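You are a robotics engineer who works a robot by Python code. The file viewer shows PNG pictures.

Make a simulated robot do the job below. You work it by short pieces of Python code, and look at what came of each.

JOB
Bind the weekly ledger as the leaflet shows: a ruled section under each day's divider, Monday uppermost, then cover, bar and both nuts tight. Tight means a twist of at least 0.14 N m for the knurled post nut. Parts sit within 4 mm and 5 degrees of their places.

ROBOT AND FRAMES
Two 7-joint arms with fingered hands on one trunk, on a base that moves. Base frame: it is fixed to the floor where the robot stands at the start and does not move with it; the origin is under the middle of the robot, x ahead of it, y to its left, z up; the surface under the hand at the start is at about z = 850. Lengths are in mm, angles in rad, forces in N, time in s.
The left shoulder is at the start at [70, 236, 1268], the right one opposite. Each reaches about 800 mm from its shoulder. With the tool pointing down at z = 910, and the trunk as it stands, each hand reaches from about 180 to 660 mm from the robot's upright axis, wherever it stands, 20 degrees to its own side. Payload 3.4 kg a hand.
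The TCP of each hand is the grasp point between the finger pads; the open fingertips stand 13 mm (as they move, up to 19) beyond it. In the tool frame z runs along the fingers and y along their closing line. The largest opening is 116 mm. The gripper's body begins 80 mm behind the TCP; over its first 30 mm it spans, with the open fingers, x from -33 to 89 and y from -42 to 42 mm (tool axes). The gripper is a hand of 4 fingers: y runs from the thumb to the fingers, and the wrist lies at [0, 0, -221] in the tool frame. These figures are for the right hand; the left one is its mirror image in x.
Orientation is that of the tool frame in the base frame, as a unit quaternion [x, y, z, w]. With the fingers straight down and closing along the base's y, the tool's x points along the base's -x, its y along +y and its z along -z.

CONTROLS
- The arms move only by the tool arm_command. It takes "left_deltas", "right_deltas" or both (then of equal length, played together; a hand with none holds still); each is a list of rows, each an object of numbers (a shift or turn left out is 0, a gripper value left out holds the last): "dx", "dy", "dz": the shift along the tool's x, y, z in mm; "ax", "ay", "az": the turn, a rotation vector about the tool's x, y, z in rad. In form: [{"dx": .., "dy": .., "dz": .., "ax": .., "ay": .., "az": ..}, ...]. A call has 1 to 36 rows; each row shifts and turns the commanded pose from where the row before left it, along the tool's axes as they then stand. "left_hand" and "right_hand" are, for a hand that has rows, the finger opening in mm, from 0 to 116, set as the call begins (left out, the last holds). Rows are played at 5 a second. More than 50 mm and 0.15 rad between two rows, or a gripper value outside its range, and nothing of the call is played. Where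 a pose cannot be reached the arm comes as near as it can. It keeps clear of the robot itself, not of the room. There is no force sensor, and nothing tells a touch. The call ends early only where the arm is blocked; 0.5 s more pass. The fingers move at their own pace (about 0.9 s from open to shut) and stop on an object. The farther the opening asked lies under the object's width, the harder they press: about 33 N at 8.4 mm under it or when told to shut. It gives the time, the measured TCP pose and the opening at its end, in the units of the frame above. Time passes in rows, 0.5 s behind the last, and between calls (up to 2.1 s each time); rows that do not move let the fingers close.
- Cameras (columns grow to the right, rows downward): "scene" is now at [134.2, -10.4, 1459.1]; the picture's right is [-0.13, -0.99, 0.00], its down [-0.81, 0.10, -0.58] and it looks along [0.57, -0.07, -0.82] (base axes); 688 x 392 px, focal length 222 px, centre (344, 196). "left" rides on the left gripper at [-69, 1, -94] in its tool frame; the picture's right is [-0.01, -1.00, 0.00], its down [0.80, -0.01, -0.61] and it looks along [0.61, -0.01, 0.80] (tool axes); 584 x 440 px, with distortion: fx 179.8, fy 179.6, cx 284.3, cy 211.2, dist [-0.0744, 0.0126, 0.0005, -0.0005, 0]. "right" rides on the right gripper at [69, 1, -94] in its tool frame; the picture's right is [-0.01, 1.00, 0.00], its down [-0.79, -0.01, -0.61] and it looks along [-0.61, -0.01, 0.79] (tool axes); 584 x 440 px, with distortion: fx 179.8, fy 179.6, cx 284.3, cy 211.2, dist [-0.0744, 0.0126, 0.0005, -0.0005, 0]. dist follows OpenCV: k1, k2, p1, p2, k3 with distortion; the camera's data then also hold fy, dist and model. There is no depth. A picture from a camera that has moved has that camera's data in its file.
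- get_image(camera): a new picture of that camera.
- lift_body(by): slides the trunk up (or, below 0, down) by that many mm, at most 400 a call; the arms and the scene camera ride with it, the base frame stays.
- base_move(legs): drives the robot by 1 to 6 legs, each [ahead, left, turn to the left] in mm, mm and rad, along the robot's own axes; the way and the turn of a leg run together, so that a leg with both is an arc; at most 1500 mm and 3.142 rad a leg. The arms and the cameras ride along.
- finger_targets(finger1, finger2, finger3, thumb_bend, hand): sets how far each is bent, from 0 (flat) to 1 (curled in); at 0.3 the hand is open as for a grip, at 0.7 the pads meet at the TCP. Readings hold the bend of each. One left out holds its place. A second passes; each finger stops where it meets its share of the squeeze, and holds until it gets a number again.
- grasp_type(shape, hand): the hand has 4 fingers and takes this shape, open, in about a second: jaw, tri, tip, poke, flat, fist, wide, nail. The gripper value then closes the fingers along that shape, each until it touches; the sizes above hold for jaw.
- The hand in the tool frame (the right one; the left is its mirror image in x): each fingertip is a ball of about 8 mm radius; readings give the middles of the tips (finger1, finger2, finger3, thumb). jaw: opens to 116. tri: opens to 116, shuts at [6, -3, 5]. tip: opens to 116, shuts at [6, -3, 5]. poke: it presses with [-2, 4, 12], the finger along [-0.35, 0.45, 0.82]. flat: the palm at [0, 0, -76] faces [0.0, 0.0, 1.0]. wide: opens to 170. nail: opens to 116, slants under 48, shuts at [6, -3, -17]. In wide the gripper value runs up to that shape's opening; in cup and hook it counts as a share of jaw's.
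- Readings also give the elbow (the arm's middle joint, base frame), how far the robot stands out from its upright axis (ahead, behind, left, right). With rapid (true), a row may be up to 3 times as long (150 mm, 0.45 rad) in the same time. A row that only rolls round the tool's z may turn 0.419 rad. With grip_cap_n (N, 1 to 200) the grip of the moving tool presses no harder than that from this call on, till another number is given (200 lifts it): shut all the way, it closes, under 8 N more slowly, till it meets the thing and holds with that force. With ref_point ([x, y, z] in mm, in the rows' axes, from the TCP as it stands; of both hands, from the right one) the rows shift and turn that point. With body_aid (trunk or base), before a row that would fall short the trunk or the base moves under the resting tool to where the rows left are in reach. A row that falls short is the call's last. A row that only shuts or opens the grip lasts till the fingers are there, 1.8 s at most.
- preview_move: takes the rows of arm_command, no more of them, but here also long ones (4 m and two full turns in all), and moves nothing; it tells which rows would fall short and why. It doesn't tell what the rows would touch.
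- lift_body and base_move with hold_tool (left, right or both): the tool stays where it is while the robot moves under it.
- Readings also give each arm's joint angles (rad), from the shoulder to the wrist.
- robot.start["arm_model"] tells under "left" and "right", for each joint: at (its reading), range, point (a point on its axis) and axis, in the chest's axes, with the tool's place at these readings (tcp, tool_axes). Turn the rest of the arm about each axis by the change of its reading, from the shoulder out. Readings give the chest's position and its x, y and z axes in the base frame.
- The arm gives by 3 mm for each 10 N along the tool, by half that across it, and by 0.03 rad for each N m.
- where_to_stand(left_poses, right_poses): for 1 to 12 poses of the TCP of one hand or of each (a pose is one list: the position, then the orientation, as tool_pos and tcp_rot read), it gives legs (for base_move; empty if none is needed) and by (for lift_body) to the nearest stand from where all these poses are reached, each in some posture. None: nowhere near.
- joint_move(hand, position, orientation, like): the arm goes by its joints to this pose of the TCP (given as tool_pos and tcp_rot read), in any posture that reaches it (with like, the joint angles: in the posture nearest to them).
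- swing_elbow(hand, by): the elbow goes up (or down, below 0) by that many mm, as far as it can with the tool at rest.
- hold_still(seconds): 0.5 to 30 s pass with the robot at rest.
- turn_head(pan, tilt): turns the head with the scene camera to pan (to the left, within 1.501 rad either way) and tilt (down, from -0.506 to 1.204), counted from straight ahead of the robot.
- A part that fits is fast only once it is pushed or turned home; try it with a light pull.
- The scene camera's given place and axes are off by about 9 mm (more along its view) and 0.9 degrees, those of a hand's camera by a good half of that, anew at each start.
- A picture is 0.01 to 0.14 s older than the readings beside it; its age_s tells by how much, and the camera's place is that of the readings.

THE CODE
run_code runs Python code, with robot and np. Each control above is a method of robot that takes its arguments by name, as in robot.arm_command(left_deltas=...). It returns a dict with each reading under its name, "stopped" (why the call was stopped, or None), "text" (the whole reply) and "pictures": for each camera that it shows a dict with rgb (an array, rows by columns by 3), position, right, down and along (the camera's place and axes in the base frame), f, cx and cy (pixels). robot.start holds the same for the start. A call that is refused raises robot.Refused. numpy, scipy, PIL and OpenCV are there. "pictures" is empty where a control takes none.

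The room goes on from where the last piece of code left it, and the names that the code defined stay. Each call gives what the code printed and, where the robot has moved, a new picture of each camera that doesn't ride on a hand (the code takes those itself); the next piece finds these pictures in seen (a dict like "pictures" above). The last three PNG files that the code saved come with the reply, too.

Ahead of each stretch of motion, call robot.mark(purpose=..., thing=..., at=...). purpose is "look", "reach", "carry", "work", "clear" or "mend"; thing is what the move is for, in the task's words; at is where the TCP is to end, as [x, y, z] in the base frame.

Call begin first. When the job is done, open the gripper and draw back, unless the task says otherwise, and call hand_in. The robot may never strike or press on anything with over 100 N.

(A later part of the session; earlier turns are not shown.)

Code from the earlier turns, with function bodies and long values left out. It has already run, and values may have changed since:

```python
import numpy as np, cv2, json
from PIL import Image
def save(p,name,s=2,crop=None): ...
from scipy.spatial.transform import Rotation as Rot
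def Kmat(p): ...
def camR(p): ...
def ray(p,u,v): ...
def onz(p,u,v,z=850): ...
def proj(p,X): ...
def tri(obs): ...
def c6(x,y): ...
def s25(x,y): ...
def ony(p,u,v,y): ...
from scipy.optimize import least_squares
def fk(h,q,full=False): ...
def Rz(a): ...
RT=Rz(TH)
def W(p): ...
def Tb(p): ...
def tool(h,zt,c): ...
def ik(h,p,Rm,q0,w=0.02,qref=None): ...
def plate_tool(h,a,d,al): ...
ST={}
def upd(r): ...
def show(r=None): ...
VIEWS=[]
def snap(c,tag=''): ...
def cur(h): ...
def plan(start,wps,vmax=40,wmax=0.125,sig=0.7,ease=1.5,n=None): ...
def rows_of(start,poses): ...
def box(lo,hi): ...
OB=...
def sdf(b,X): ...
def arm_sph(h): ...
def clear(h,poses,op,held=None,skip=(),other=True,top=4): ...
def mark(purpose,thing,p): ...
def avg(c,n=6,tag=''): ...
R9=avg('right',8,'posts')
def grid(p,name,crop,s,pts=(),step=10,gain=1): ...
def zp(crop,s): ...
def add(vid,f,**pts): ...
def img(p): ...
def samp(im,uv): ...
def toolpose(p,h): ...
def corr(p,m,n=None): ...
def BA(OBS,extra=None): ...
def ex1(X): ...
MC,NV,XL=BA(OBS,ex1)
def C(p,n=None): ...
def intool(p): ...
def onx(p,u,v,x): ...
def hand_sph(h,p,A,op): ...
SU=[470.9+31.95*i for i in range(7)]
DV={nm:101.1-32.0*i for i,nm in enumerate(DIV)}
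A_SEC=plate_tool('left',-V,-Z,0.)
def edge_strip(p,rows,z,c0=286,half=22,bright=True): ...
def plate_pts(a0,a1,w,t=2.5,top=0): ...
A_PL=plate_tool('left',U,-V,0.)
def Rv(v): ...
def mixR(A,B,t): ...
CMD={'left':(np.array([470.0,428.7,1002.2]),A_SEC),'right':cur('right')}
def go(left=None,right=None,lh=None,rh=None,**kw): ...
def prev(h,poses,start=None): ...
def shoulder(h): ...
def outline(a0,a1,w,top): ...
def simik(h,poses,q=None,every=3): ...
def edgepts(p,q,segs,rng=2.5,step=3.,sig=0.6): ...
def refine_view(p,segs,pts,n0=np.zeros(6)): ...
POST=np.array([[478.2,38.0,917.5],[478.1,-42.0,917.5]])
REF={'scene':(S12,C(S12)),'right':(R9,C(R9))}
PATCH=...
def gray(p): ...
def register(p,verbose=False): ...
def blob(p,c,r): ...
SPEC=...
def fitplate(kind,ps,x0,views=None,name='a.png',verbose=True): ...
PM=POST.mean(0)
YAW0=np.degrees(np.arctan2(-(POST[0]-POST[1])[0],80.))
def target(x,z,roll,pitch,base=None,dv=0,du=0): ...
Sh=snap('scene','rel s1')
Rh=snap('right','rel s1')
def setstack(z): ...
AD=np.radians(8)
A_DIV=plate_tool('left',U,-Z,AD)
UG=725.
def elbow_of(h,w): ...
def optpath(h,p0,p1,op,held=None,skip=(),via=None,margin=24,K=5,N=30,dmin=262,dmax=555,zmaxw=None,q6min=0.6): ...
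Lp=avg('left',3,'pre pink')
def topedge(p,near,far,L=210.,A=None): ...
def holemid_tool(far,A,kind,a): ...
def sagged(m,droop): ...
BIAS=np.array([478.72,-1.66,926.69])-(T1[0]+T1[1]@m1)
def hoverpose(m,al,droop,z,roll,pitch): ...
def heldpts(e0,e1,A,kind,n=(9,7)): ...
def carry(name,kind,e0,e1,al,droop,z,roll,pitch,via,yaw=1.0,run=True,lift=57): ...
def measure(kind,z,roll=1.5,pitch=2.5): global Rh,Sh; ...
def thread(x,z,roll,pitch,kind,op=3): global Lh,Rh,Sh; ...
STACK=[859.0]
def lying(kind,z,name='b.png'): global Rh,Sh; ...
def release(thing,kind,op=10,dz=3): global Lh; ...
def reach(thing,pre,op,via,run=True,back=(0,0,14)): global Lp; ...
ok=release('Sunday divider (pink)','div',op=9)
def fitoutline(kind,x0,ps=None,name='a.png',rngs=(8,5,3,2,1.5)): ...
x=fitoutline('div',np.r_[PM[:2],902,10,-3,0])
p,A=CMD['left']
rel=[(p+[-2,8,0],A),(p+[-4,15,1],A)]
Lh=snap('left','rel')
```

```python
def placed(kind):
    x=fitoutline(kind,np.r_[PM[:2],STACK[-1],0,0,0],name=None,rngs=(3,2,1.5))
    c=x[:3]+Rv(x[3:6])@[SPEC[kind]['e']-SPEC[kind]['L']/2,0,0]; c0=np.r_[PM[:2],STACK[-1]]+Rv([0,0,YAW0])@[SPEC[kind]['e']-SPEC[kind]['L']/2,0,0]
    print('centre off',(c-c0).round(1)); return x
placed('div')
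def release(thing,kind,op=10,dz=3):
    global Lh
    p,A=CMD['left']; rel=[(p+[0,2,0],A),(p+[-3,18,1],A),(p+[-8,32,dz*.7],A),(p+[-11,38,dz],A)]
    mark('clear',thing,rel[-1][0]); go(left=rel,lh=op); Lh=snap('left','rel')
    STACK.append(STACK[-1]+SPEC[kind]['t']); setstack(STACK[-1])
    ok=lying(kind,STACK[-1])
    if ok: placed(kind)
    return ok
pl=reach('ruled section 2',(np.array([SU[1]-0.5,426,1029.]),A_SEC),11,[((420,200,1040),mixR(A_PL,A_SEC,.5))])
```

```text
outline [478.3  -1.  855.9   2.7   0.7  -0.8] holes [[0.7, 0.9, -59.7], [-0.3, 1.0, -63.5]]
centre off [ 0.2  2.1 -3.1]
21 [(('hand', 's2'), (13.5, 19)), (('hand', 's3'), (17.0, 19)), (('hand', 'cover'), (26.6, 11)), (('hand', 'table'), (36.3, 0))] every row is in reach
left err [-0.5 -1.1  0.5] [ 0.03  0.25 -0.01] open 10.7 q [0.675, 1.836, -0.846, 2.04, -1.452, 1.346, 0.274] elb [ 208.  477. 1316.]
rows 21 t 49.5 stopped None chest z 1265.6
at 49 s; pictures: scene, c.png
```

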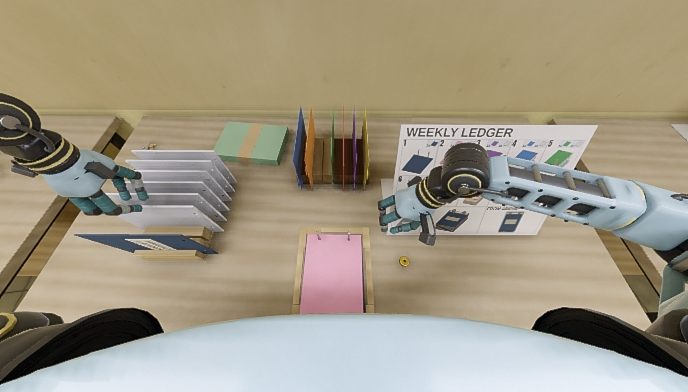

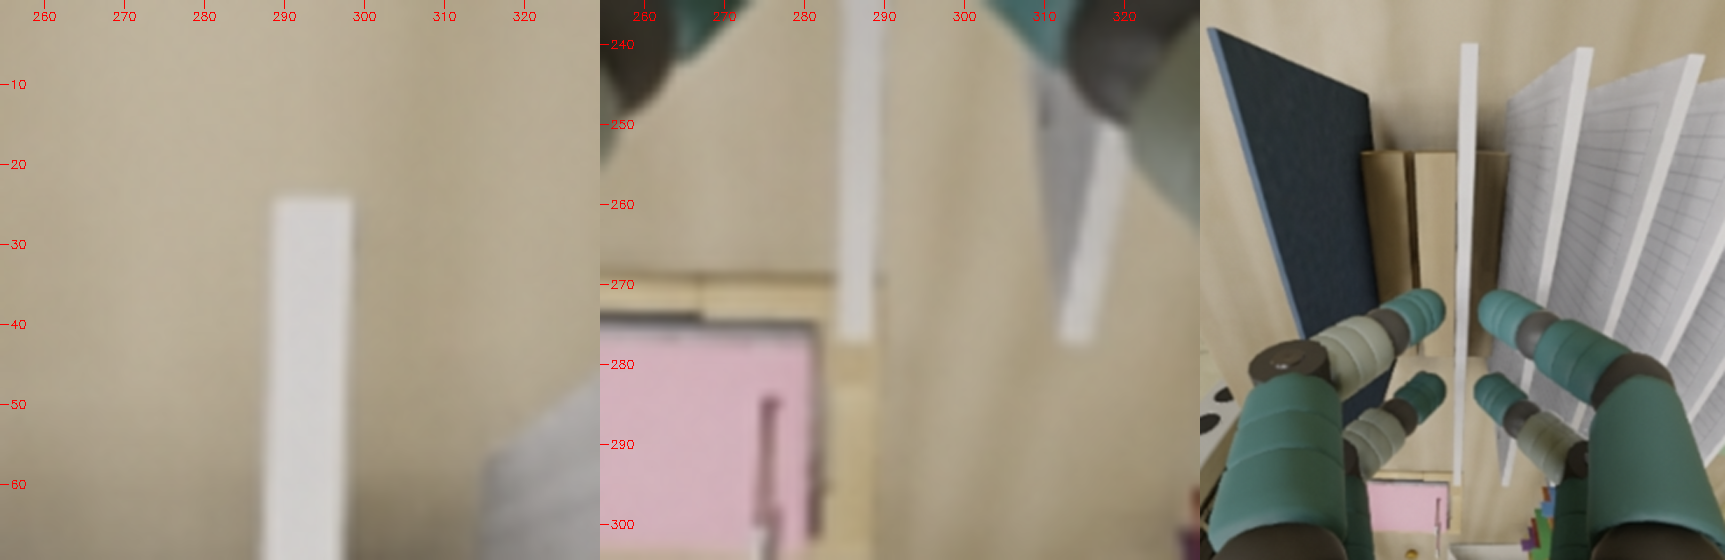

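```python
def register(p,verbose=False):
    ref,qr=REF[p['cam']];g0,g1=gray(ref),gray(p);a=[];b=[]
    n0=np.r_[RT.T@(np.array(p['position'])-ref['position']),0,0,0]*(1 if p['cam']=='scene' else 0)
    def mk(n):
        q=dict(qr);Rm=Rot.from_rotvec(n[3:]/1000).as_matrix()@camR(qr);q['position']=qr['position']+n[:3];q['right'],q['down'],q['along']=Rm.T;return q
    for u,v,r,z in PATCH[p['cam']]:
        T=np.ascontiguousarray(g0[v-r:v+r+1,u-r:u+r+1]);m=4;X=onz(qr,u,v,z);u1,v1=proj(mk(n0),X)[0].round().astype(int)
        res=cv2.matchTemplate(np.ascontiguousarray(g1[v1-r-m:v1+r+1+m,u1-r-m:u1+r+1+m]),T,cv2.TM_CCOEFF_NORMED);_,mx,_,loc=cv2.minMaxLoc(res)
        if mx<0.8: continue
        M=np.array([[1,0,u1-r-m+loc[0]],[0,1,v1-r-m+loc[1]]],np.float32)
        try: cc,M=cv2.findTransformECC(T,g1,M,cv2.MOTION_TRANSLATION,(3,40,1e-4),None,3)
        except cv2.error: continue
        if cc>0.93: a.append(X);b.append(M[:,2]+r)
        if verbose: print((u,v),round(cc,3),M[:,2]+r-[u,v])
    a=np.array(a);b=np.array(b)
    s=least_squares(lambda n:np.r_[((proj(mk(n),a)-b)/0.12).ravel(),(n-n0)/np.array([1,1,1,1,1,1.])],n0,loss='cauchy')
    q=mk(s.x);q['reg']=(len(a),s.x.round(1));return q
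PATCH={'scene':[(404,261,9,858),(279,158,9,875),(228,124,8,880),(371,304,6,852),(404,128,10,1112),(448,232,7,860),(538,232,8,855),(116,120,8,850),(144,118,7,850),(594,129,8,1112)],
       'right':[(177,86,24,860),(236,165,10,853),(284,123,9,852),(90,214,14,920),(146,188,10,880),(205,186,9,880),(30,230,14,930),(90,330,16,1000)]}
def pick(name,kind,thing,near,far,depth,al,droop,via,z,roll=2.,pitch=2.5,yaw=1.0,L=None):
    global x
    e0,e1=topedge(Lp,near,far,L or SPEC[kind]['L']); p,A=CMD['left']
    a=(e1-e0)/np.linalg.norm(e1-e0); c=e0-a*(e0@a)      # point of the top edge beside the TCP
    d=np.array([c[0],c[1],c[2]-depth+4]); G=p+d
    nrm=A[:,1]; print('shift',d.round(1),'slant',round(np.degrees(np.arcsin(a@nrm)),2))
    assert abs(d@nrm)<7 and -40<d[2]<-15
    go(left=plan(CMD['left'],([(p+[d[0],d[1],-6],A,12)] if abs(d@nrm)>1.5 else [])+[(G,A,12)],sig=.3))
    go(left=[CMD['left']],lh=0); print(ST['left_fingertips'])
    pl,t=carry(name,kind,e0-d+[0,0,.6],e1-d+[0,0,.6],al,droop,z,roll,pitch,via,yaw=yaw)
    assert t.startswith('every row is in reach')
    mark('carry',thing,pl[-1][0]); go(left=pl); del OB[name]
    x=measure(kind,z,roll,pitch)
def via_sec(u): return [((u,240,1085),mixR(A_SEC,A_PL,.15)),((430,150,1050),mixR(A_SEC,A_PL,.55))]
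pick('s2','sec','ruled section 2',(293.6,24.0),(286.4,277.2),7,0.,4.4,via_sec(SU[1]),930)
```

```text
near [  0.2  92.  -25.1] far [  -0.1 -118.   -25.1] abs [ 502.5  518.  1003.9] [ 502.2  308.  1003.9]
shift [  0.   -0.  -28.1] slant 0.09
left err [-0.4 -0.2  0.4] [ 0.03  0.25 -0.01] open 10.7 q [0.637, 1.808, -0.888, 2.03, -1.499, 1.279, 0.283] elb [ 213.  478. 1309.]
rows 4 t 50.6 stopped None chest z 1265.6
left err [-0.4  0.  -0.1] [ 0.03  0.25 -0.1 ] open 2.6 q [0.637, 1.808, -0.888, 2.03, -1.499, 1.278, 0.283] elb [ 213.  478. 1309.]
rows 1 t 51.7 stopped None chest z 1265.5
[[-19.1, 6.4, 3.6], [18.7, 6.6, 3.8], [19.5, -6.7, 3.8], [-18.2, -6.7, 3.5]]
24 hover [375.89  65.41 935.12] [(('held', 'postL'), (14.4, 20)), (('hand', 'cover'), (14.6, 19)), (('held', 'srack'), (16.0, 0)), (('held', 'postR'), (17.7, 20)), (('held', 'cover'), (21.0, 6)), (('held', 's3'), (22.4, 2))]
every row is in reach
left err [-0.6  0.6 -0.8] [ 0.37 -0.04  0.09] open 3.2 q [0.295, 1.239, -1.449, 1.927, -0.009, 0.909, 0.457] elb [ 260.  456. 1154.]
rows 24 t 57.6 stopped None chest z 1265.2
fit [479.96  -2.73 928.39   3.03   3.44   0.09 147.81  12.9 ] [(8, array([-0.3, -0.1, -0.2, -1. ,  0.3, -0. ])), (9, array([ 0.1, -0.6, -1.2,  0.3,  0.1, -0. ]))]
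   ('right', [0.3, 0.01, -0.0], [[-0.03, 0.04], [0.08, -0.07]], [np.float32(30.1), np.float32(37.9)])
   ('scene', [-0.2, -0.0, -0.01], [[0.05, -0.47], [0.04, -0.74]], [np.float32(6.7), np.float32(5.3)])
  hole - post tip: L [ 1.77 -0.78 13.01] R [ 1.86 -0.67  8.77]
at 58 s; pictures: scene, a.png
```

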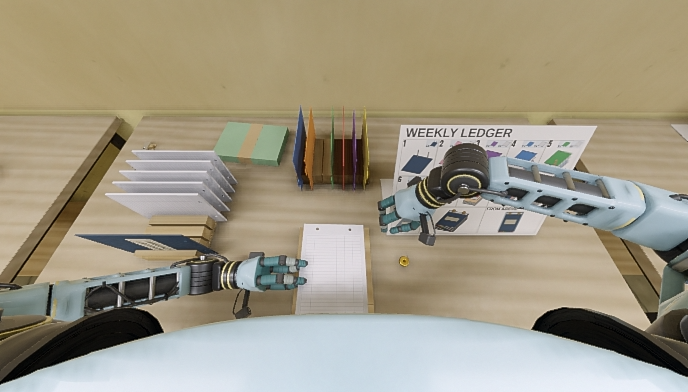

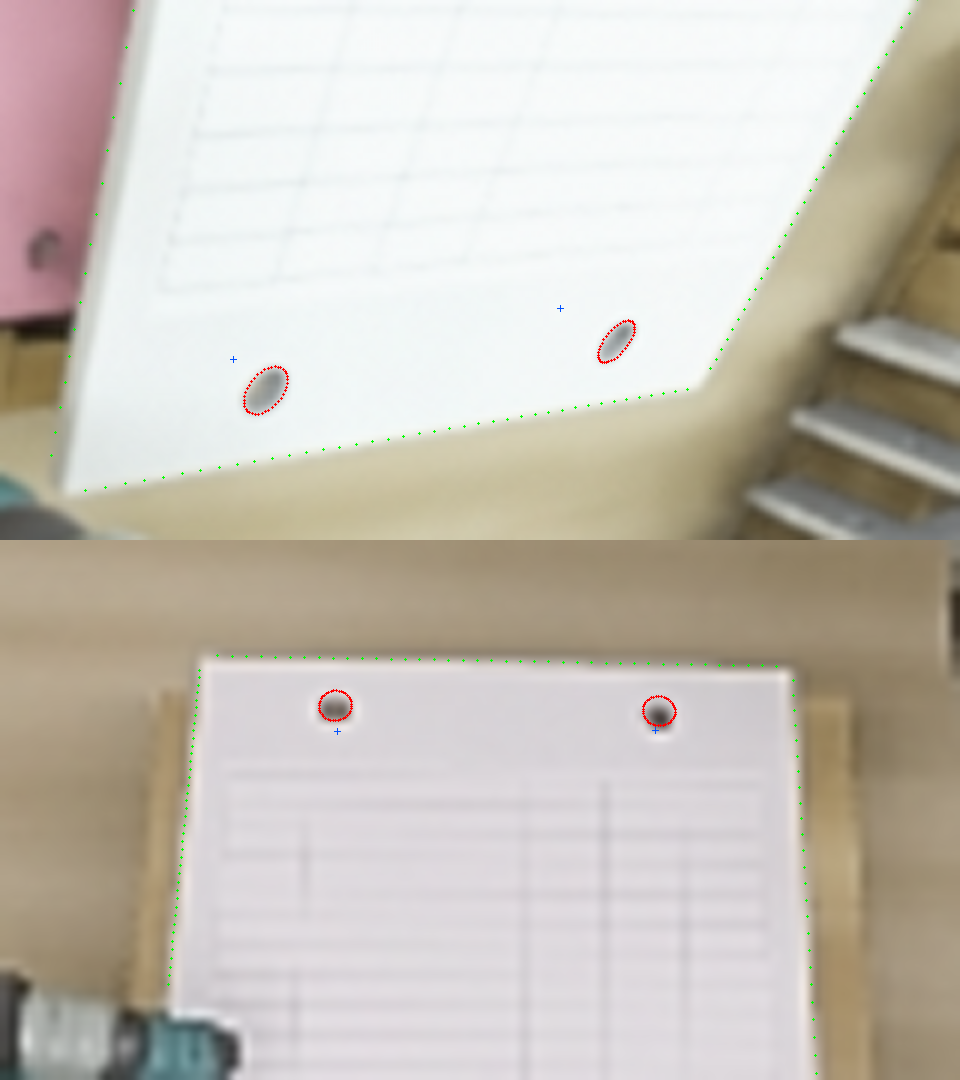

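```python
def finish(kind,thing,z,roll,pitch,op,dz=3):
    mark('work',thing,target(x,z,roll,pitch)[0])
    thread(x,z,roll,pitch,kind)
    x2=fitoutline(kind,np.r_[PM[:2],z,roll,pitch,0],name=None,rngs=(6,4,2,1.5))
    Hs=np.array([[0,40,0],[0,-40,0]])@Rv(x2[3:6]).T+x2[:3]-POST
    if not(Hs[:,2].max()<-1.5 and np.abs(Hs[:,:2]).max()<3.2): print('NOT THREADED?'); return False
    return release(thing,kind,op=op,dz=dz)
def placed(kind): pass
BIAS=BIAS+np.array([1.4,0.2,-1.5])
def pre_div(nm,ug=UG,A=None): return (np.array([ug,DV[nm]+1.7,1030.]),A_DIV if A is None else A)
VIA_DIV=[((510,110,1030),mixR(A_PL,A_DIV,.4))]
ok=finish('sec','ruled section 2',909.3,2.5,3.3,12); print(ok)
if ok: pl=reach('Saturday divider (purple)',pre_div('purple'),8,VIA_DIV,back=(-8,0,14))
```

```text
TCP [374.2  66.5 915.1] wrist [370.7 287.1 903.9] [(('hand', 'frame'), (4.2, 0)), (('hand', 'table'), (7.9, 0)), (('hand', 'stack'), (14.1, 0))]
left err [-2.1  0.5  0.3] [ 0.14  0.18 -0.32] open 3.2 q [0.281, 1.178, -1.456, 1.831, -0.017, 0.96, 0.442] elb [ 266.  451. 1140.]
rows 6 t 59.3 stopped None chest z 1265.2
outline [478.2  -2.  906.7   4.3   3.5  -0.4] holes [[0.3, -0.1, -7.8], [-0.3, 0.1, -13.8]]
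left err [ 0.  -0.2  1.7] [ 0.14  0.18 -0.32] open 11.9 q [0.255, 1.267, -1.452, 1.817, -0.007, 1.065, 0.415] elb [ 255.  459. 1163.]
rows 4 t 60.6 stopped None chest z 1265.2
colour steps: left, far, across [118.  69.   1.]
True
16 [(('hand', 'purple'), (11.9, 14)), (('hand', 'red'), (16.7, 14)), (('hand', 'yellow'), (19.3, 14)), (('hand', 'cover'), (24.0, 1))] every row is in reach
left err [-0.9 -1.1 -1.1] [ 0.03 -0.05 -0.22] open 8.5 q [1.421, 0.0, -1.372, 0.993, -1.923, 1.573, 2.534] elb [ 497.  175. 1234.]
rows 16 t 65.3 stopped None chest z 1266.3
at 65 s; pictures: scene, a.png, b.png, c.png
```

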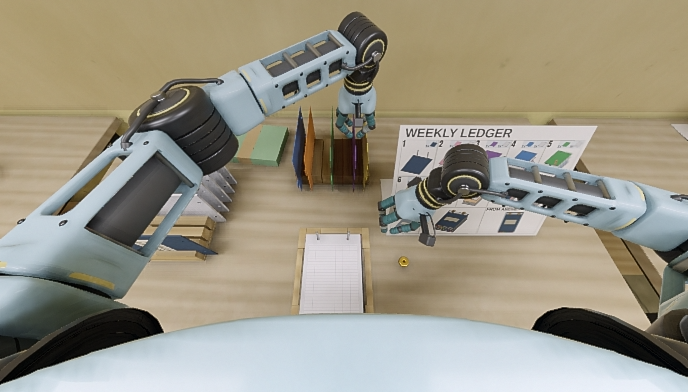

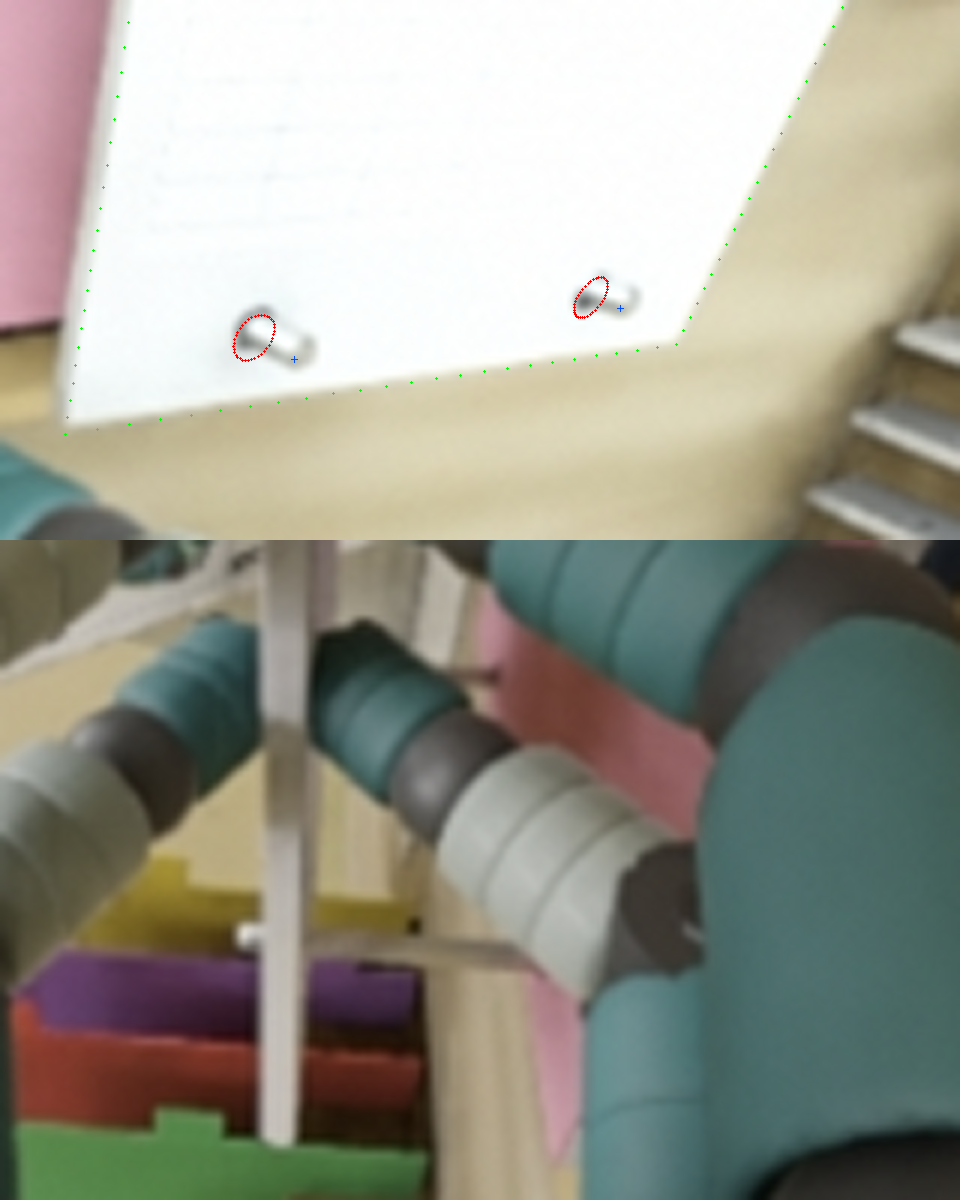

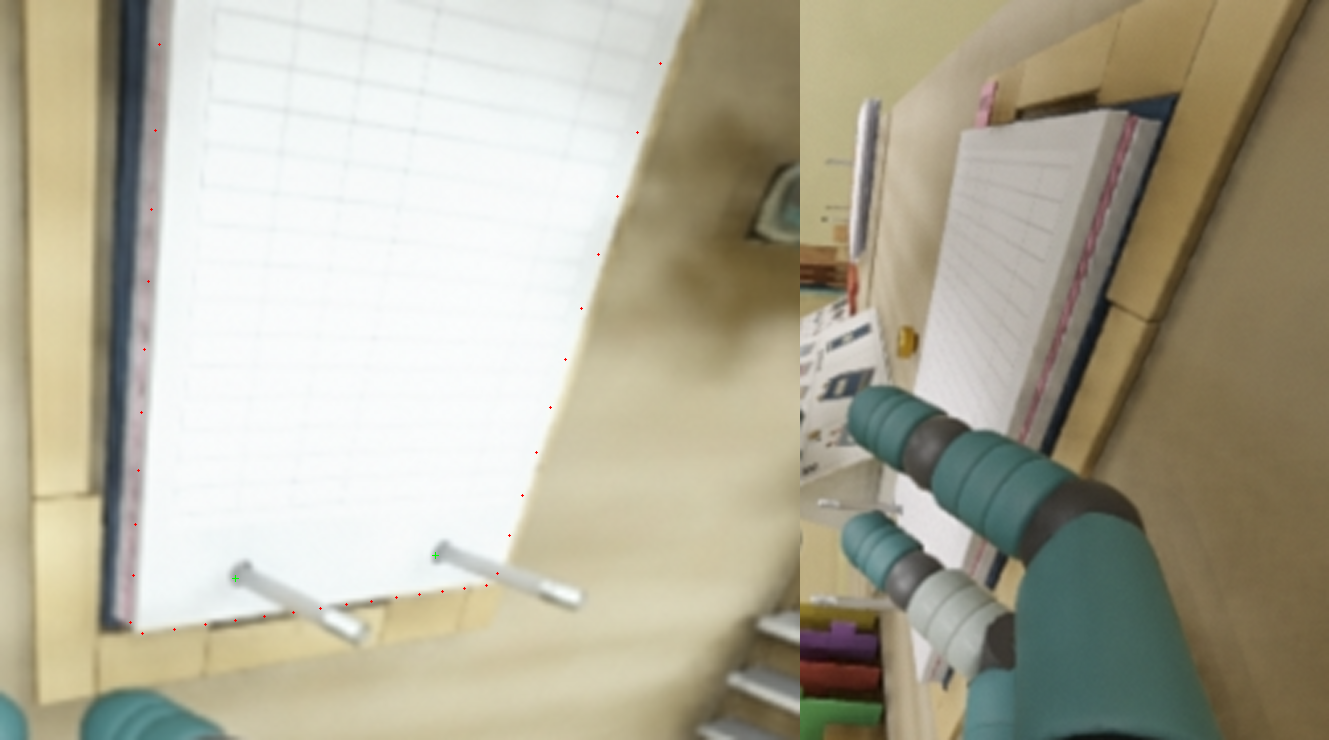

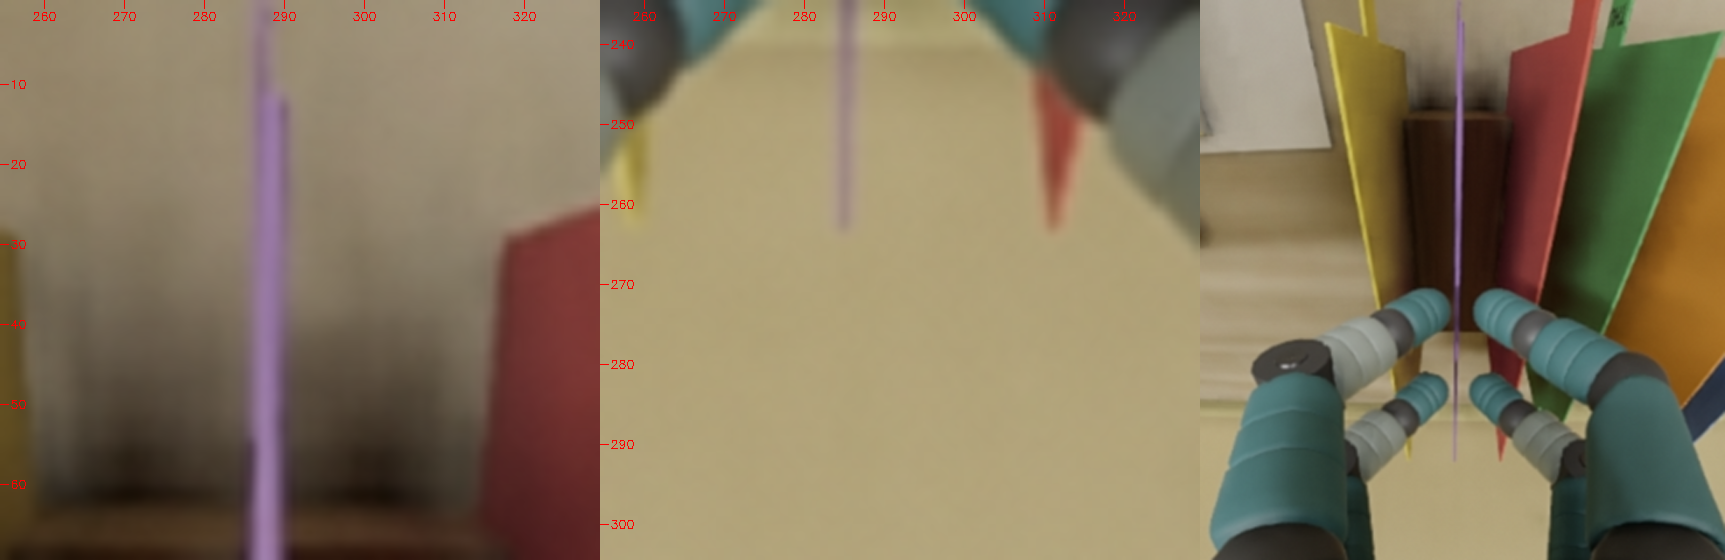

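```python
lies=[v for v in VIEWS if v['cam']=='right' and v['tag'] in('lie','rel s1','posts','on')]
ims=[]
for v in lies:
    q=register(v); print(v['id'],v['tag'],q['reg'])
    ims.append(grid(v,None,(275,138,425,182),6,[proj(q,POST),proj(q,[XL['B'],XL['F2']])],step=0))
Image.fromarray(np.vstack(ims)).save('a.png')
register(lies[-1],True)
```

```text
9 posts (8, array([-0.1,  0. ,  0. , -0. , -0.2, -0. ]))
28 rel s1 (8, array([-0.2, -0.1, -0.3, -1.7,  0.5, -0.2]))
35 on (8, array([-0.4, -0. , -0.2, -1.2,  0.2,  0.4]))
39 lie (8, array([-0.5,  0.1, -0.1, -1.1,  0.3,  0.4]))
43 lie (8, array([-0.2, -0.1, -0.3, -1.5,  0.5, -0.1]))
48 on (8, array([-0.2, -0.1, -0.3, -1.2,  0.1, -0. ]))
52 lie (8, array([-0.2, -0.1, -0.3, -1.3,  0.3,  0.1]))
(177, 86) 0.992 [0.59 0.16]
(236, 165) 0.99 [0.5  0.33]
(284, 123) 0.96 [0.4  0.64]
(90, 214) 0.998 [0.4  0.42]
(146, 188) 0.983 [0.28 0.38]
(205, 186) 0.989 [-0.93  0.28]
(30, 230) 0.987 [0.76 0.58]
(90, 330) 0.994 [0.55 0.83]
at 65 s; pictures: a.png
```

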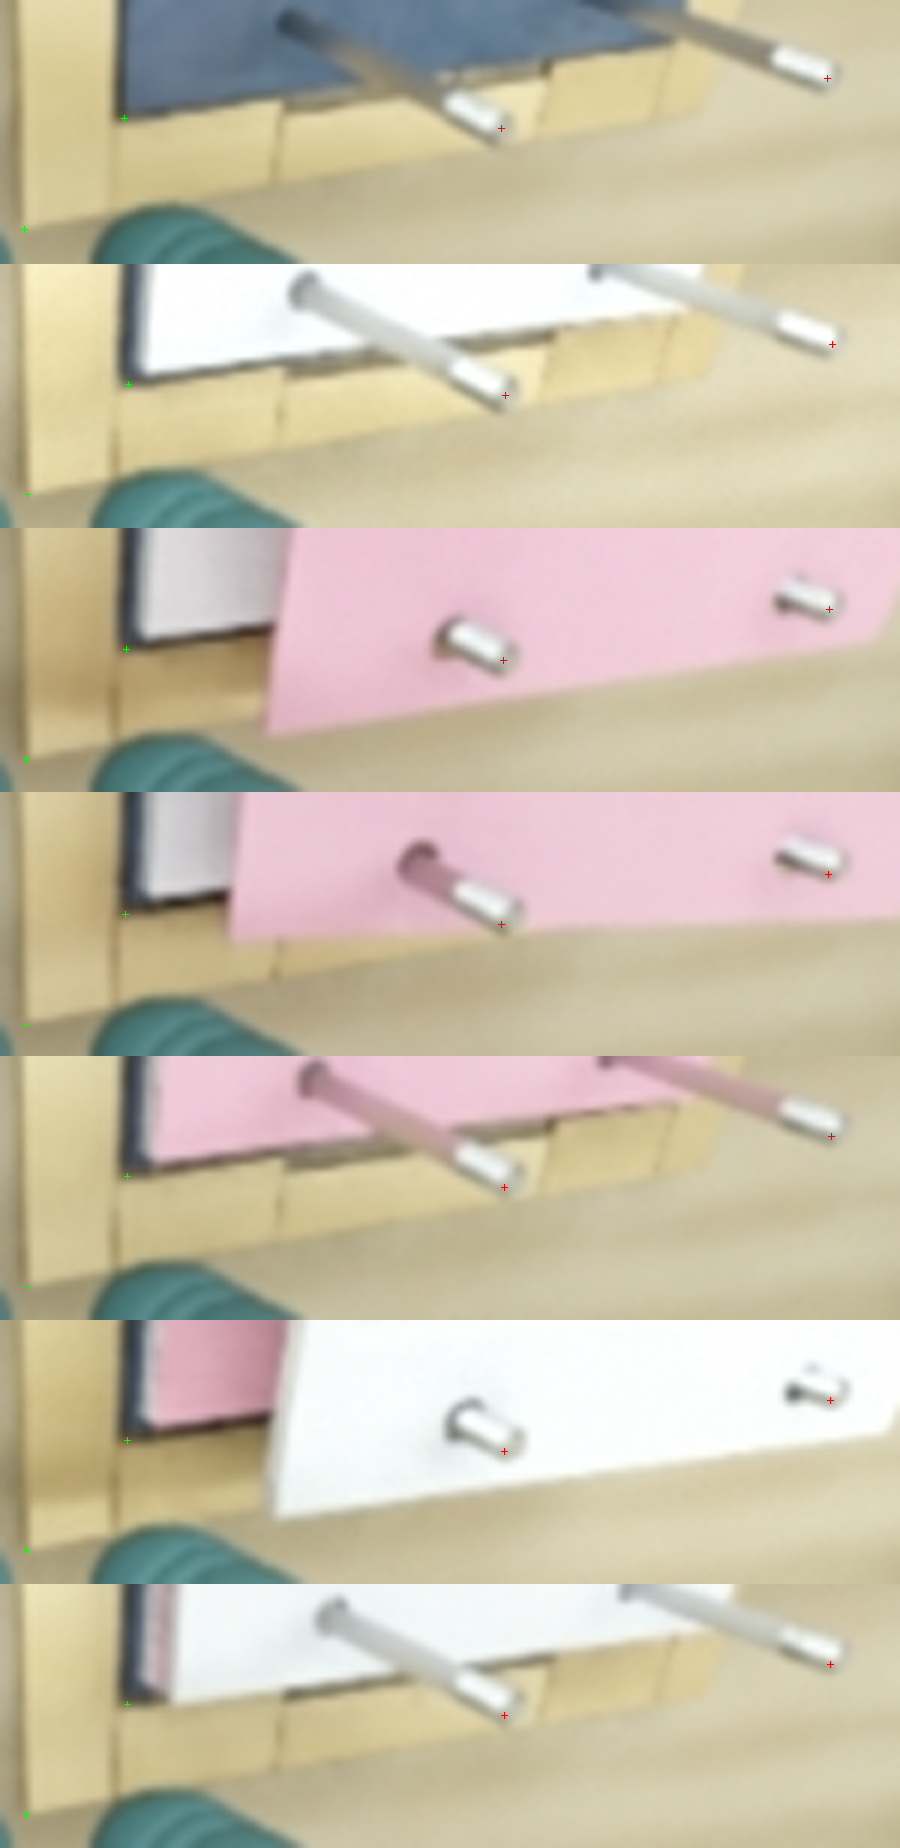

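```python
POST0=POST.copy()
def whitec(p,q,X):
    c=proj(q,[X-[0,0,5]])[0]; u,v=c.round().astype(int); yy,xx=np.mgrid[v-9:v+10,u-12:u+13]; pt=img(p)[v-9:v+10,u-12:u+13].min(2)
    hi=pt.max(); bg=np.percentile(pt,70); w=np.clip((pt-(bg+0.45*(hi-bg)))/(0.25*(hi-bg)),0,1)
    return np.array([(w*xx).sum(),(w*yy).sum()])/w.sum(),w.sum(),hi-bg
W0=[onz(REF['right'][1],*whitec(R9,REF['right'][1],X)[0],912) for X in POST0]
def trackposts(p,apply=True):
    global POST,PM,YAW0
    q=register(p); m=[whitec(p,q,X) for X in POST]; d=np.array([onz(q,*k[0],912)-w0 for k,w0 in zip(m,W0)])
    print('post shift',d[:,:2].round(2).tolist(),[(round(k[1]),round(k[2])) for k in m])
    if apply and min(k[2] for k in m)>25 and np.abs(d).max()<3.5:
        d[:,1]=0.65*d[1,1]+0.35*d[0,1]; POST=POST0+d*[1,1,0]; PM=POST.mean(0); YAW0=np.degrees(np.arctan2(-(POST[0]-POST[1])[0],80.))
for v in lies: trackposts(v,False)
trackposts(lies[-1]); print(POST,YAW0)
VIA_DC=lambda v:[((600,max(v,0)+30,1085),mixR(A_DIV,A_PL,.15)),((470,110,1040),mixR(A_DIV,A_PL,.55))]
```

```text
post shift [[-0.02, 0.09], [-0.02, 0.07]] [(23, 66), (25, 80)]
post shift [[-0.25, -0.07], [-2.9, -3.31]] [(24, 64), (36, 71)]
post shift [[0.45, 3.17], [-0.31, 0.16]] [(14, 34), (17, 44)]
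post shift [[-0.59, 3.72], [-1.29, 1.31]] [(12, 39), (17, 49)]
post shift [[-0.96, 1.62], [-1.14, 1.11]] [(21, 65), (27, 77)]
post shift [[-4.56, -2.95], [0.75, 12.1]] [(39, 2), (87, 6)]
post shift [[-0.9, 2.03], [-4.15, -1.05]] [(20, 68), (51, 75)]
post shift [[-0.9, 2.03], [-4.15, -1.05]] [(20, 68), (51, 75)]
[[478.2  38.  917.5]
 [478.1 -42.  917.5]] -0.07161968708942366
at 65 s; pictures: none, as the robot has not moved
```

```python
trackposts(VIEWS[43]); print(POST,YAW0)
pick('purple','div','Saturday divider (purple)',(288.6,11.3),(285.0,263.3),8.2,AD,3.5,VIA_DC(-57),926,roll=2.,pitch=2.5)
```

```text
post shift [[-0.96, 1.62], [-1.14, 1.11]] [(21, 65), (27, 77)]
[[477.24  39.29 917.5 ]
 [476.96 -40.71 917.5 ]] -0.2007657058134055
near [-92.5  -0.6 -24.5] far [117.5  -0.2 -24.5] abs [ 632.5  -57.8 1005.5] [ 842.5  -57.4 1005.5]
shift [  0.   -0.4 -28.7] slant -0.1
left err [-1.7 -1.   0.2] [ 0.23  0.11 -0.2 ] open 8.5 q [1.377, -0.007, -1.398, 0.977, -1.944, 1.524, 2.534] elb [ 496.  178. 1220.]
rows 4 t 66.8 stopped None chest z 1266.3
left err [-1.1 -1.1  0.2] [ 0.12  0.08 -0.21] open 0.0 q [1.377, -0.009, -1.398, 0.974, -1.944, 1.524, 2.531] elb [ 491.  175. 1217.]
rows 1 t 67.9 stopped None chest z 1266.2
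[[-18.7, 7.0, 4.0], [18.7, 6.7, 3.8], [18.7, -4.7, 3.8], [-19.7, -4.1, 4.0]]
22 hover [374.25  65.48 934.51] [(('held', 'green'), (-0.3, 4)), (('held', 'red'), (3.2, 2)), (('held', 'postL'), (14.0, 18)), (('held', 'postR'), (16.4, 18)), (('held', 'drack'), (19.5, 0)), (('hand', 'cover'), (23.4, 14))]
every row is in reach
left err [-1.7 -0.5  0.3] [ 0.15  0.1  -0.28] open 0.0 q [0.326, 1.279, -1.573, 1.993, 0.204, 0.834, 0.227] elb [ 259.  461. 1164.]
rows 22 t 73.7 stopped None chest z 1267.3
numpy/_core/fromnumeric.py:3860: RuntimeWarning: Mean of empty slice.
  return _methods._mean(a, axis=axis, dtype=dtype,
numpy/_core/_methods.py:136: RuntimeWarning: invalid value encountered in divide
  ret = um.true_divide(
numpy/_core/_methods.py:144: RuntimeWarning: invalid value encountered in divide
  ret = ret.dtype.type(ret / rcount)
Traceback (most recent call last):
  File "code41", line 33, in pick
    x=measure(kind,z,roll,pitch)
  File "code35", line 7, in measure
    return fitplate(kind,[Rh,Sh],np.r_[PM[:2],z,roll,pitch,0.])
  File "code25", line 51, in fitplate
    H=[blob(p,c,r) for c,r in zip(proj(q,tf(x,HO)),(4.6,5.2) if p['cam']=='right' else (2.2,2.2))] if it>=2 else None
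       ~~~~^^^^^^^
  File "code25", line 31, in blob
    lo=np.median(df[(d>r+.8)&(d<r+2.2)])*1.5;hi=np.percentile(df[d<r*0.6],35)
                                                ~~~~~~~~~~~~~^^^^^^^^^^^^^^^^
IndexError: index -1 is out of bounds for axis 0 with size 0
at 74 s; pictures: scene
```

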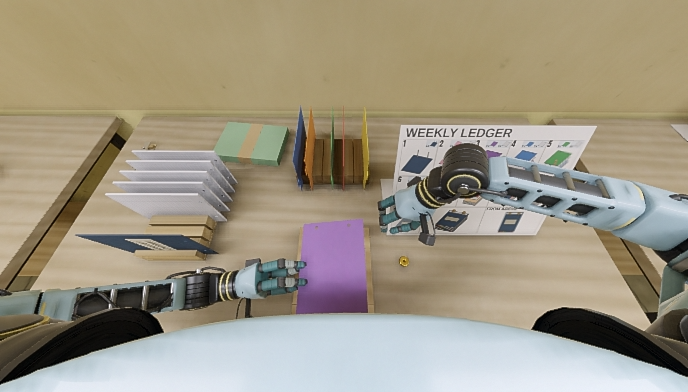

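```python
Lh=avg('left',2,'skew')
S_prev=[v for v in VIEWS if v['cam']=='scene' and v['tag']=='lie'][-1]
Image.fromarray(np.hstack([grid(S_prev,None,(280,95,385,205),7),grid(Sh,None,(280,95,385,205),7)])).save('a.png')
Image.fromarray(np.hstack([grid(Rh,None,(280,0,540,200),4,step=20),grid(Sh,None,(270,210,380,310),8)])).save('b.png')
grid(Lh,'c.png',(190,0,420,330),3,step=20); print(ST['left_fingertips'])
```

```text
[[-19.1, 4.0, 2.2], [18.9, 5.1, 2.5], [19.2, -5.6, 5.4], [-17.2, -5.6, 4.8]]
at 74 s; pictures: a.png, b.png, c.png
```

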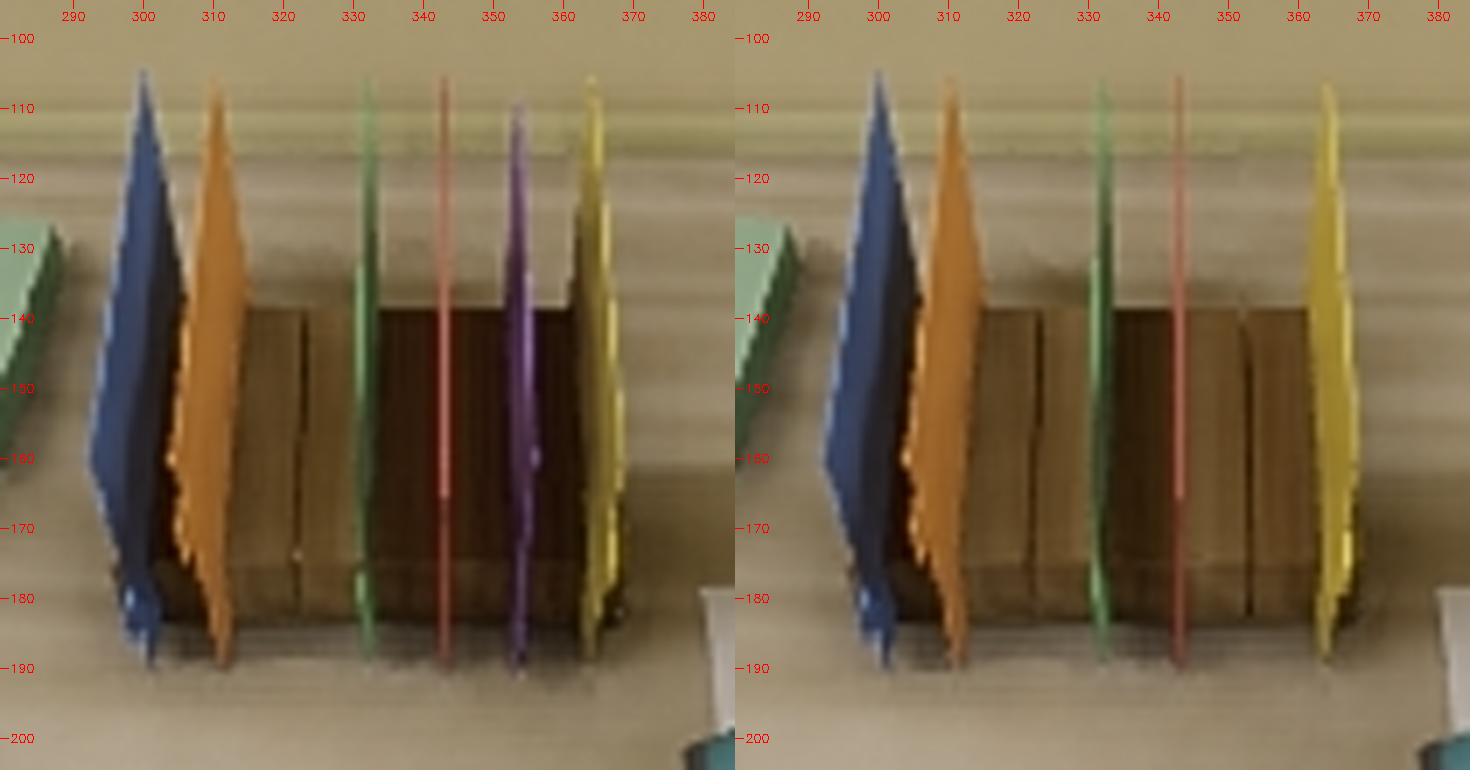

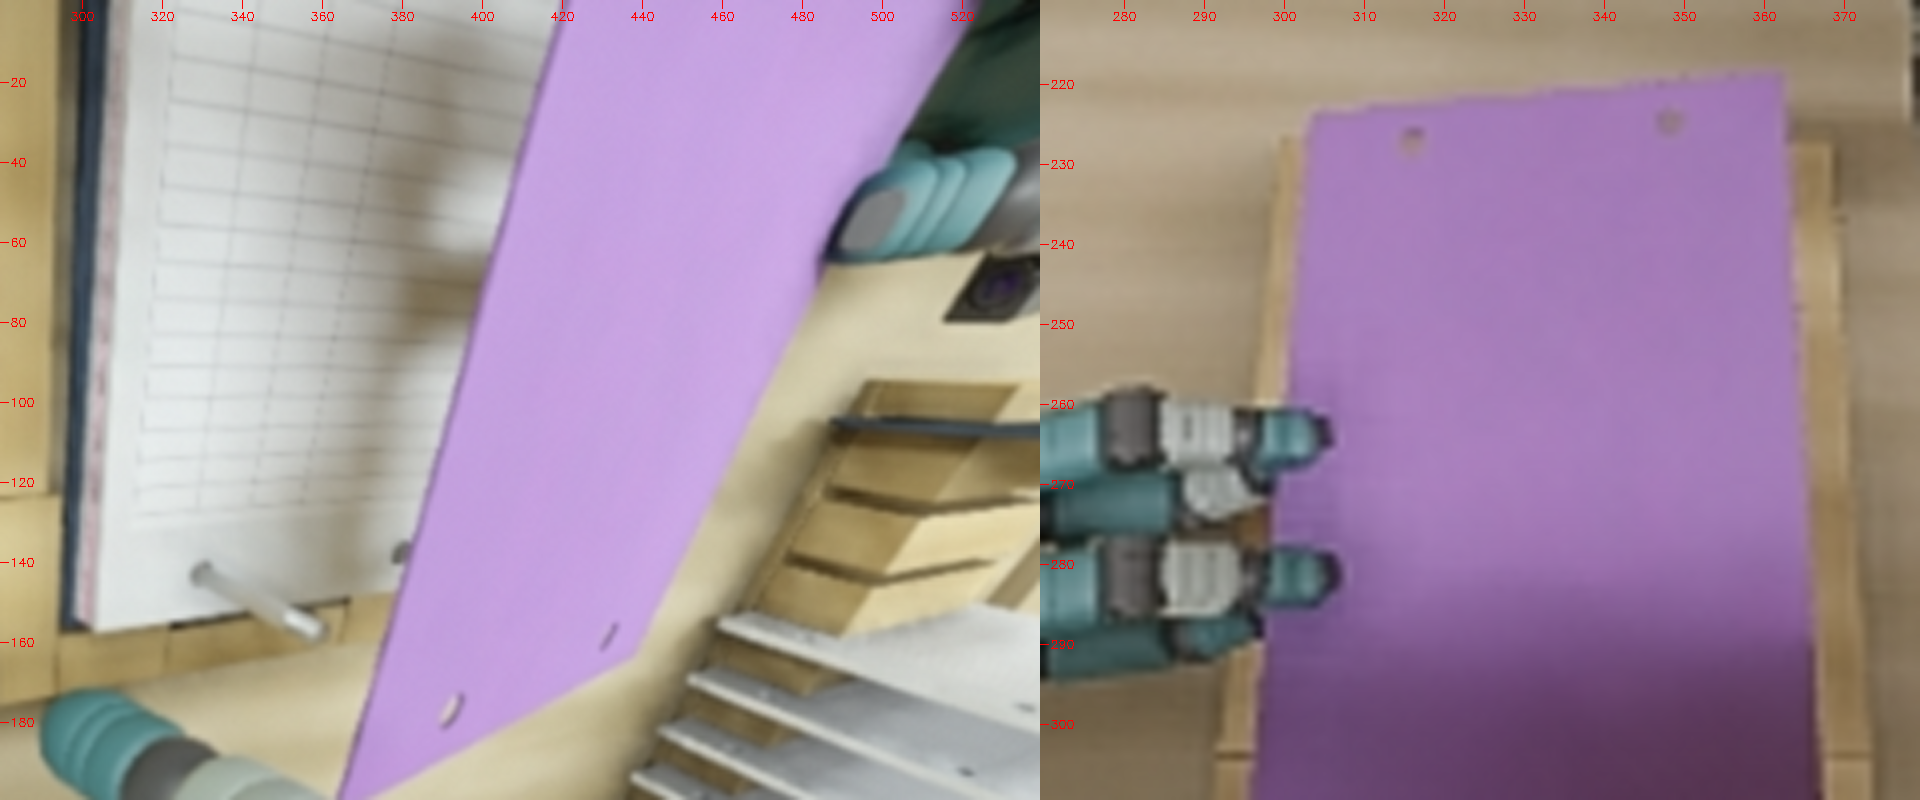

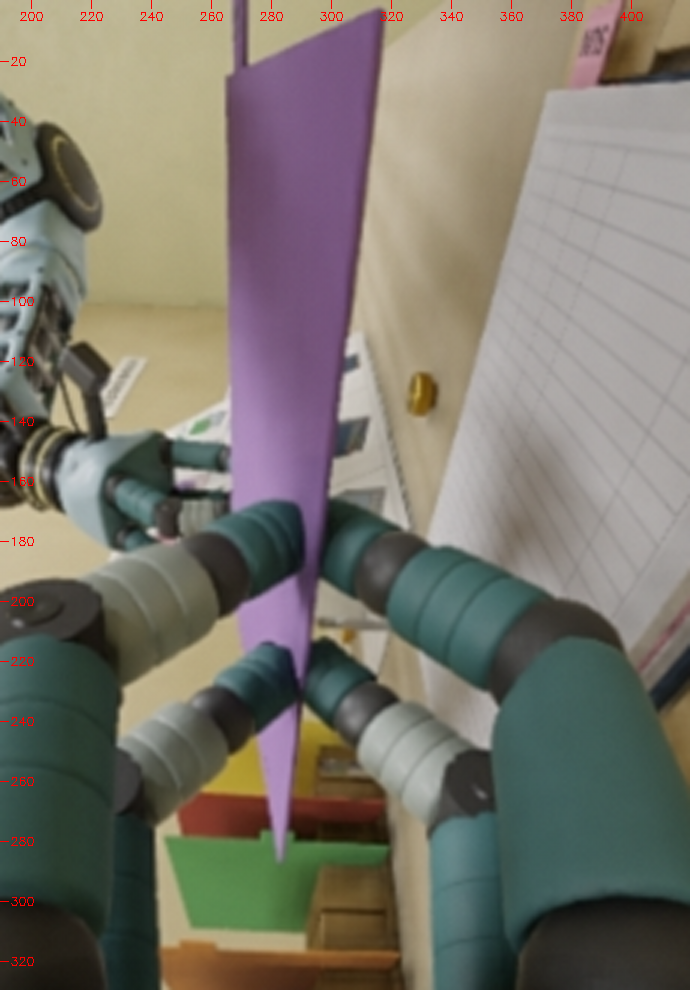

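```python
qr,qs=register(Rh),register(Sh)
fr=zp((280,0),4); fs=lambda x,y:zp((270,210),8)(x-1040,y)
hl=tri([(qr,*fr(609,636)),(qs,*fs(1412,140))]);hr=tri([(qr,*fr(451,711)),(qs,*fs(1670,122))]);print(hl,hr)
b=hl[0]-hr[0]; x0=np.r_[(hl[0]+hr[0])/2,np.degrees(np.arcsin(b[2]/80)),0,np.degrees(-b[0]/80)]
x1=fitoutline('div',x0,name=None)
x=fitplate('div',[Rh,Sh],x1)
```

```text
(array([478.97,  38.63, 940.  ]), [array([ 0. , -0.1]), array([ 0., -0.])]) (array([478.89, -39.34, 955.99]), [array([ 0.1, -1. ]), array([ 0.1, -0.3])])
outline [479.9  -1.3 947.7 -11.8   0.6  -0.3] holes [[2.8, -1.4, 22.0], [2.9, 0.3, 38.3]]
fit [479.28  -0.49 948.16 -12.06   0.76   0.17 148.17  12.74] [(8, array([-0.2, -0.1, -0.3, -1.3,  0.2, -0.3])), (9, array([ 0. , -0.7, -0.9,  0.4,  0.1,  0.1]))]
   ('right', [0.51, 0.21, 0.07], [[-0.14, -0.16], [-0.04, -0.03]], [np.float32(27.1), np.float32(45.3)])
   ('scene', [-0.2, -0.01, -0.01], [[0.05, -0.21], [0.18, -0.59]], [np.float32(10.4), np.float32(10.2)])
  hole - post tip: L [ 1.87 -0.66 22.31] R [ 2.49  1.11 39.01]
at 74 s; pictures: a.png
```

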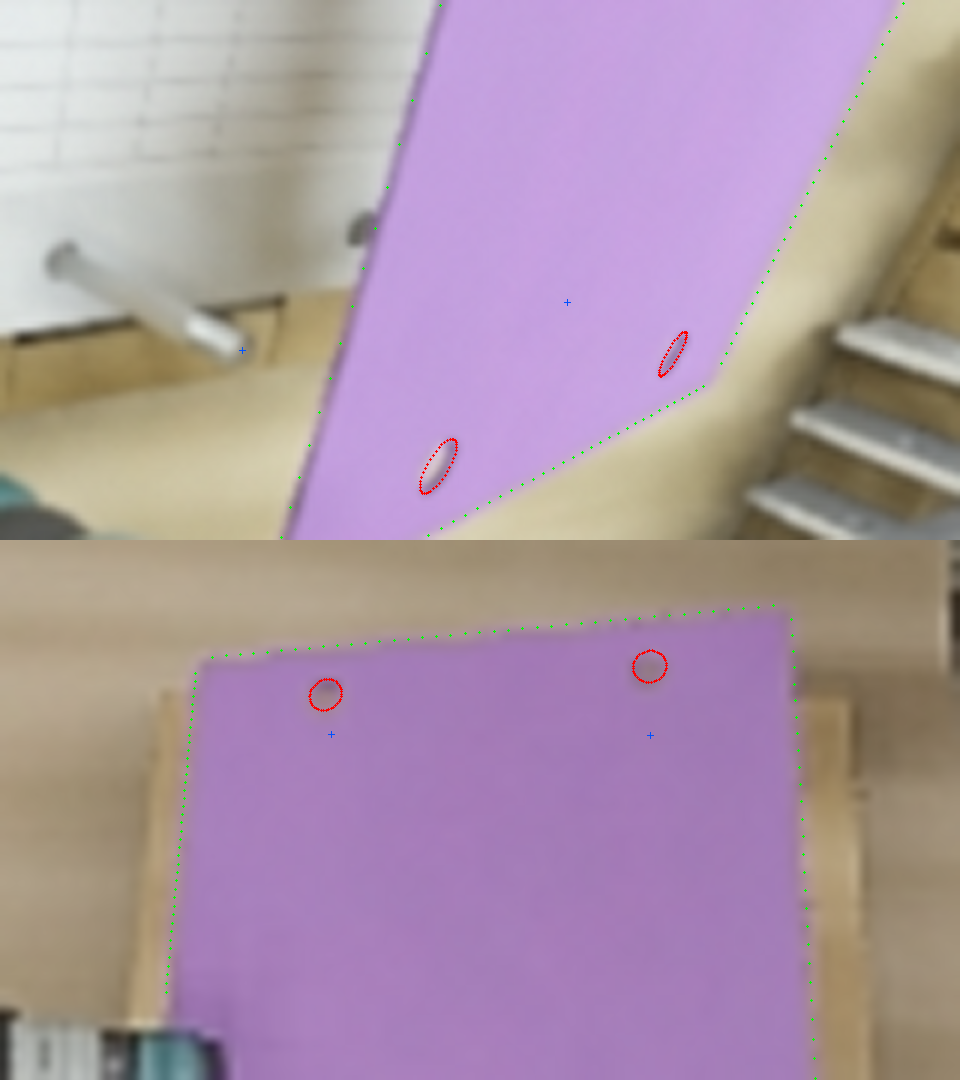

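```python
T=target(x,925,1,2.5); mark('mend','Saturday divider (purple)',T[0]); pl=plan(CMD['left'],[T+(8,)],wmax=0.08); print(clear('left',pl,3),prev('left',pl))
go(left=pl); x=measure('div',925,1,2.5)
```

```text
[(('hand', 'stack'), (25.2, 0)), (('hand', 'frame'), (28.3, 0)), (('hand', 'table'), (32.3, 0)), (('hand', 'cover'), (45.0, 4))] every row is in reach
left err [-1.7  0.4 -0.4] [ 0.16  0.2  -0.2 ] open 0.0 q [0.387, 1.403, -1.581, 2.175, 0.103, 0.552, 0.344] elb [ 253.  472. 1199.]
rows 5 t 75.1 stopped None chest z 1267.3
fit [477.31   0.1  923.98   1.63   2.2   -0.15 147.66  12.83] [(8, array([-0.4, -0. , -0.2, -1.1,  0.2,  0.1])), (10, array([-0. , -0.4, -0.8,  0.3,  0.2, -0.2]))]
   ('right', [0.2, -0.1, -0.1], [[0.06, -0.01], [0.58, -0.0]], [np.float32(37.7), np.float32(44.9)])
   ('scene', [-0.1, -0.0, 0.0], [[-0.02, -0.32], [0.24, -0.36]], [np.float32(8.2), np.float32(6.7)])
  hole - post tip: L [0.2  0.8  7.61] R [0.23 0.83 5.35]
at 75 s; pictures: scene, a.png
```

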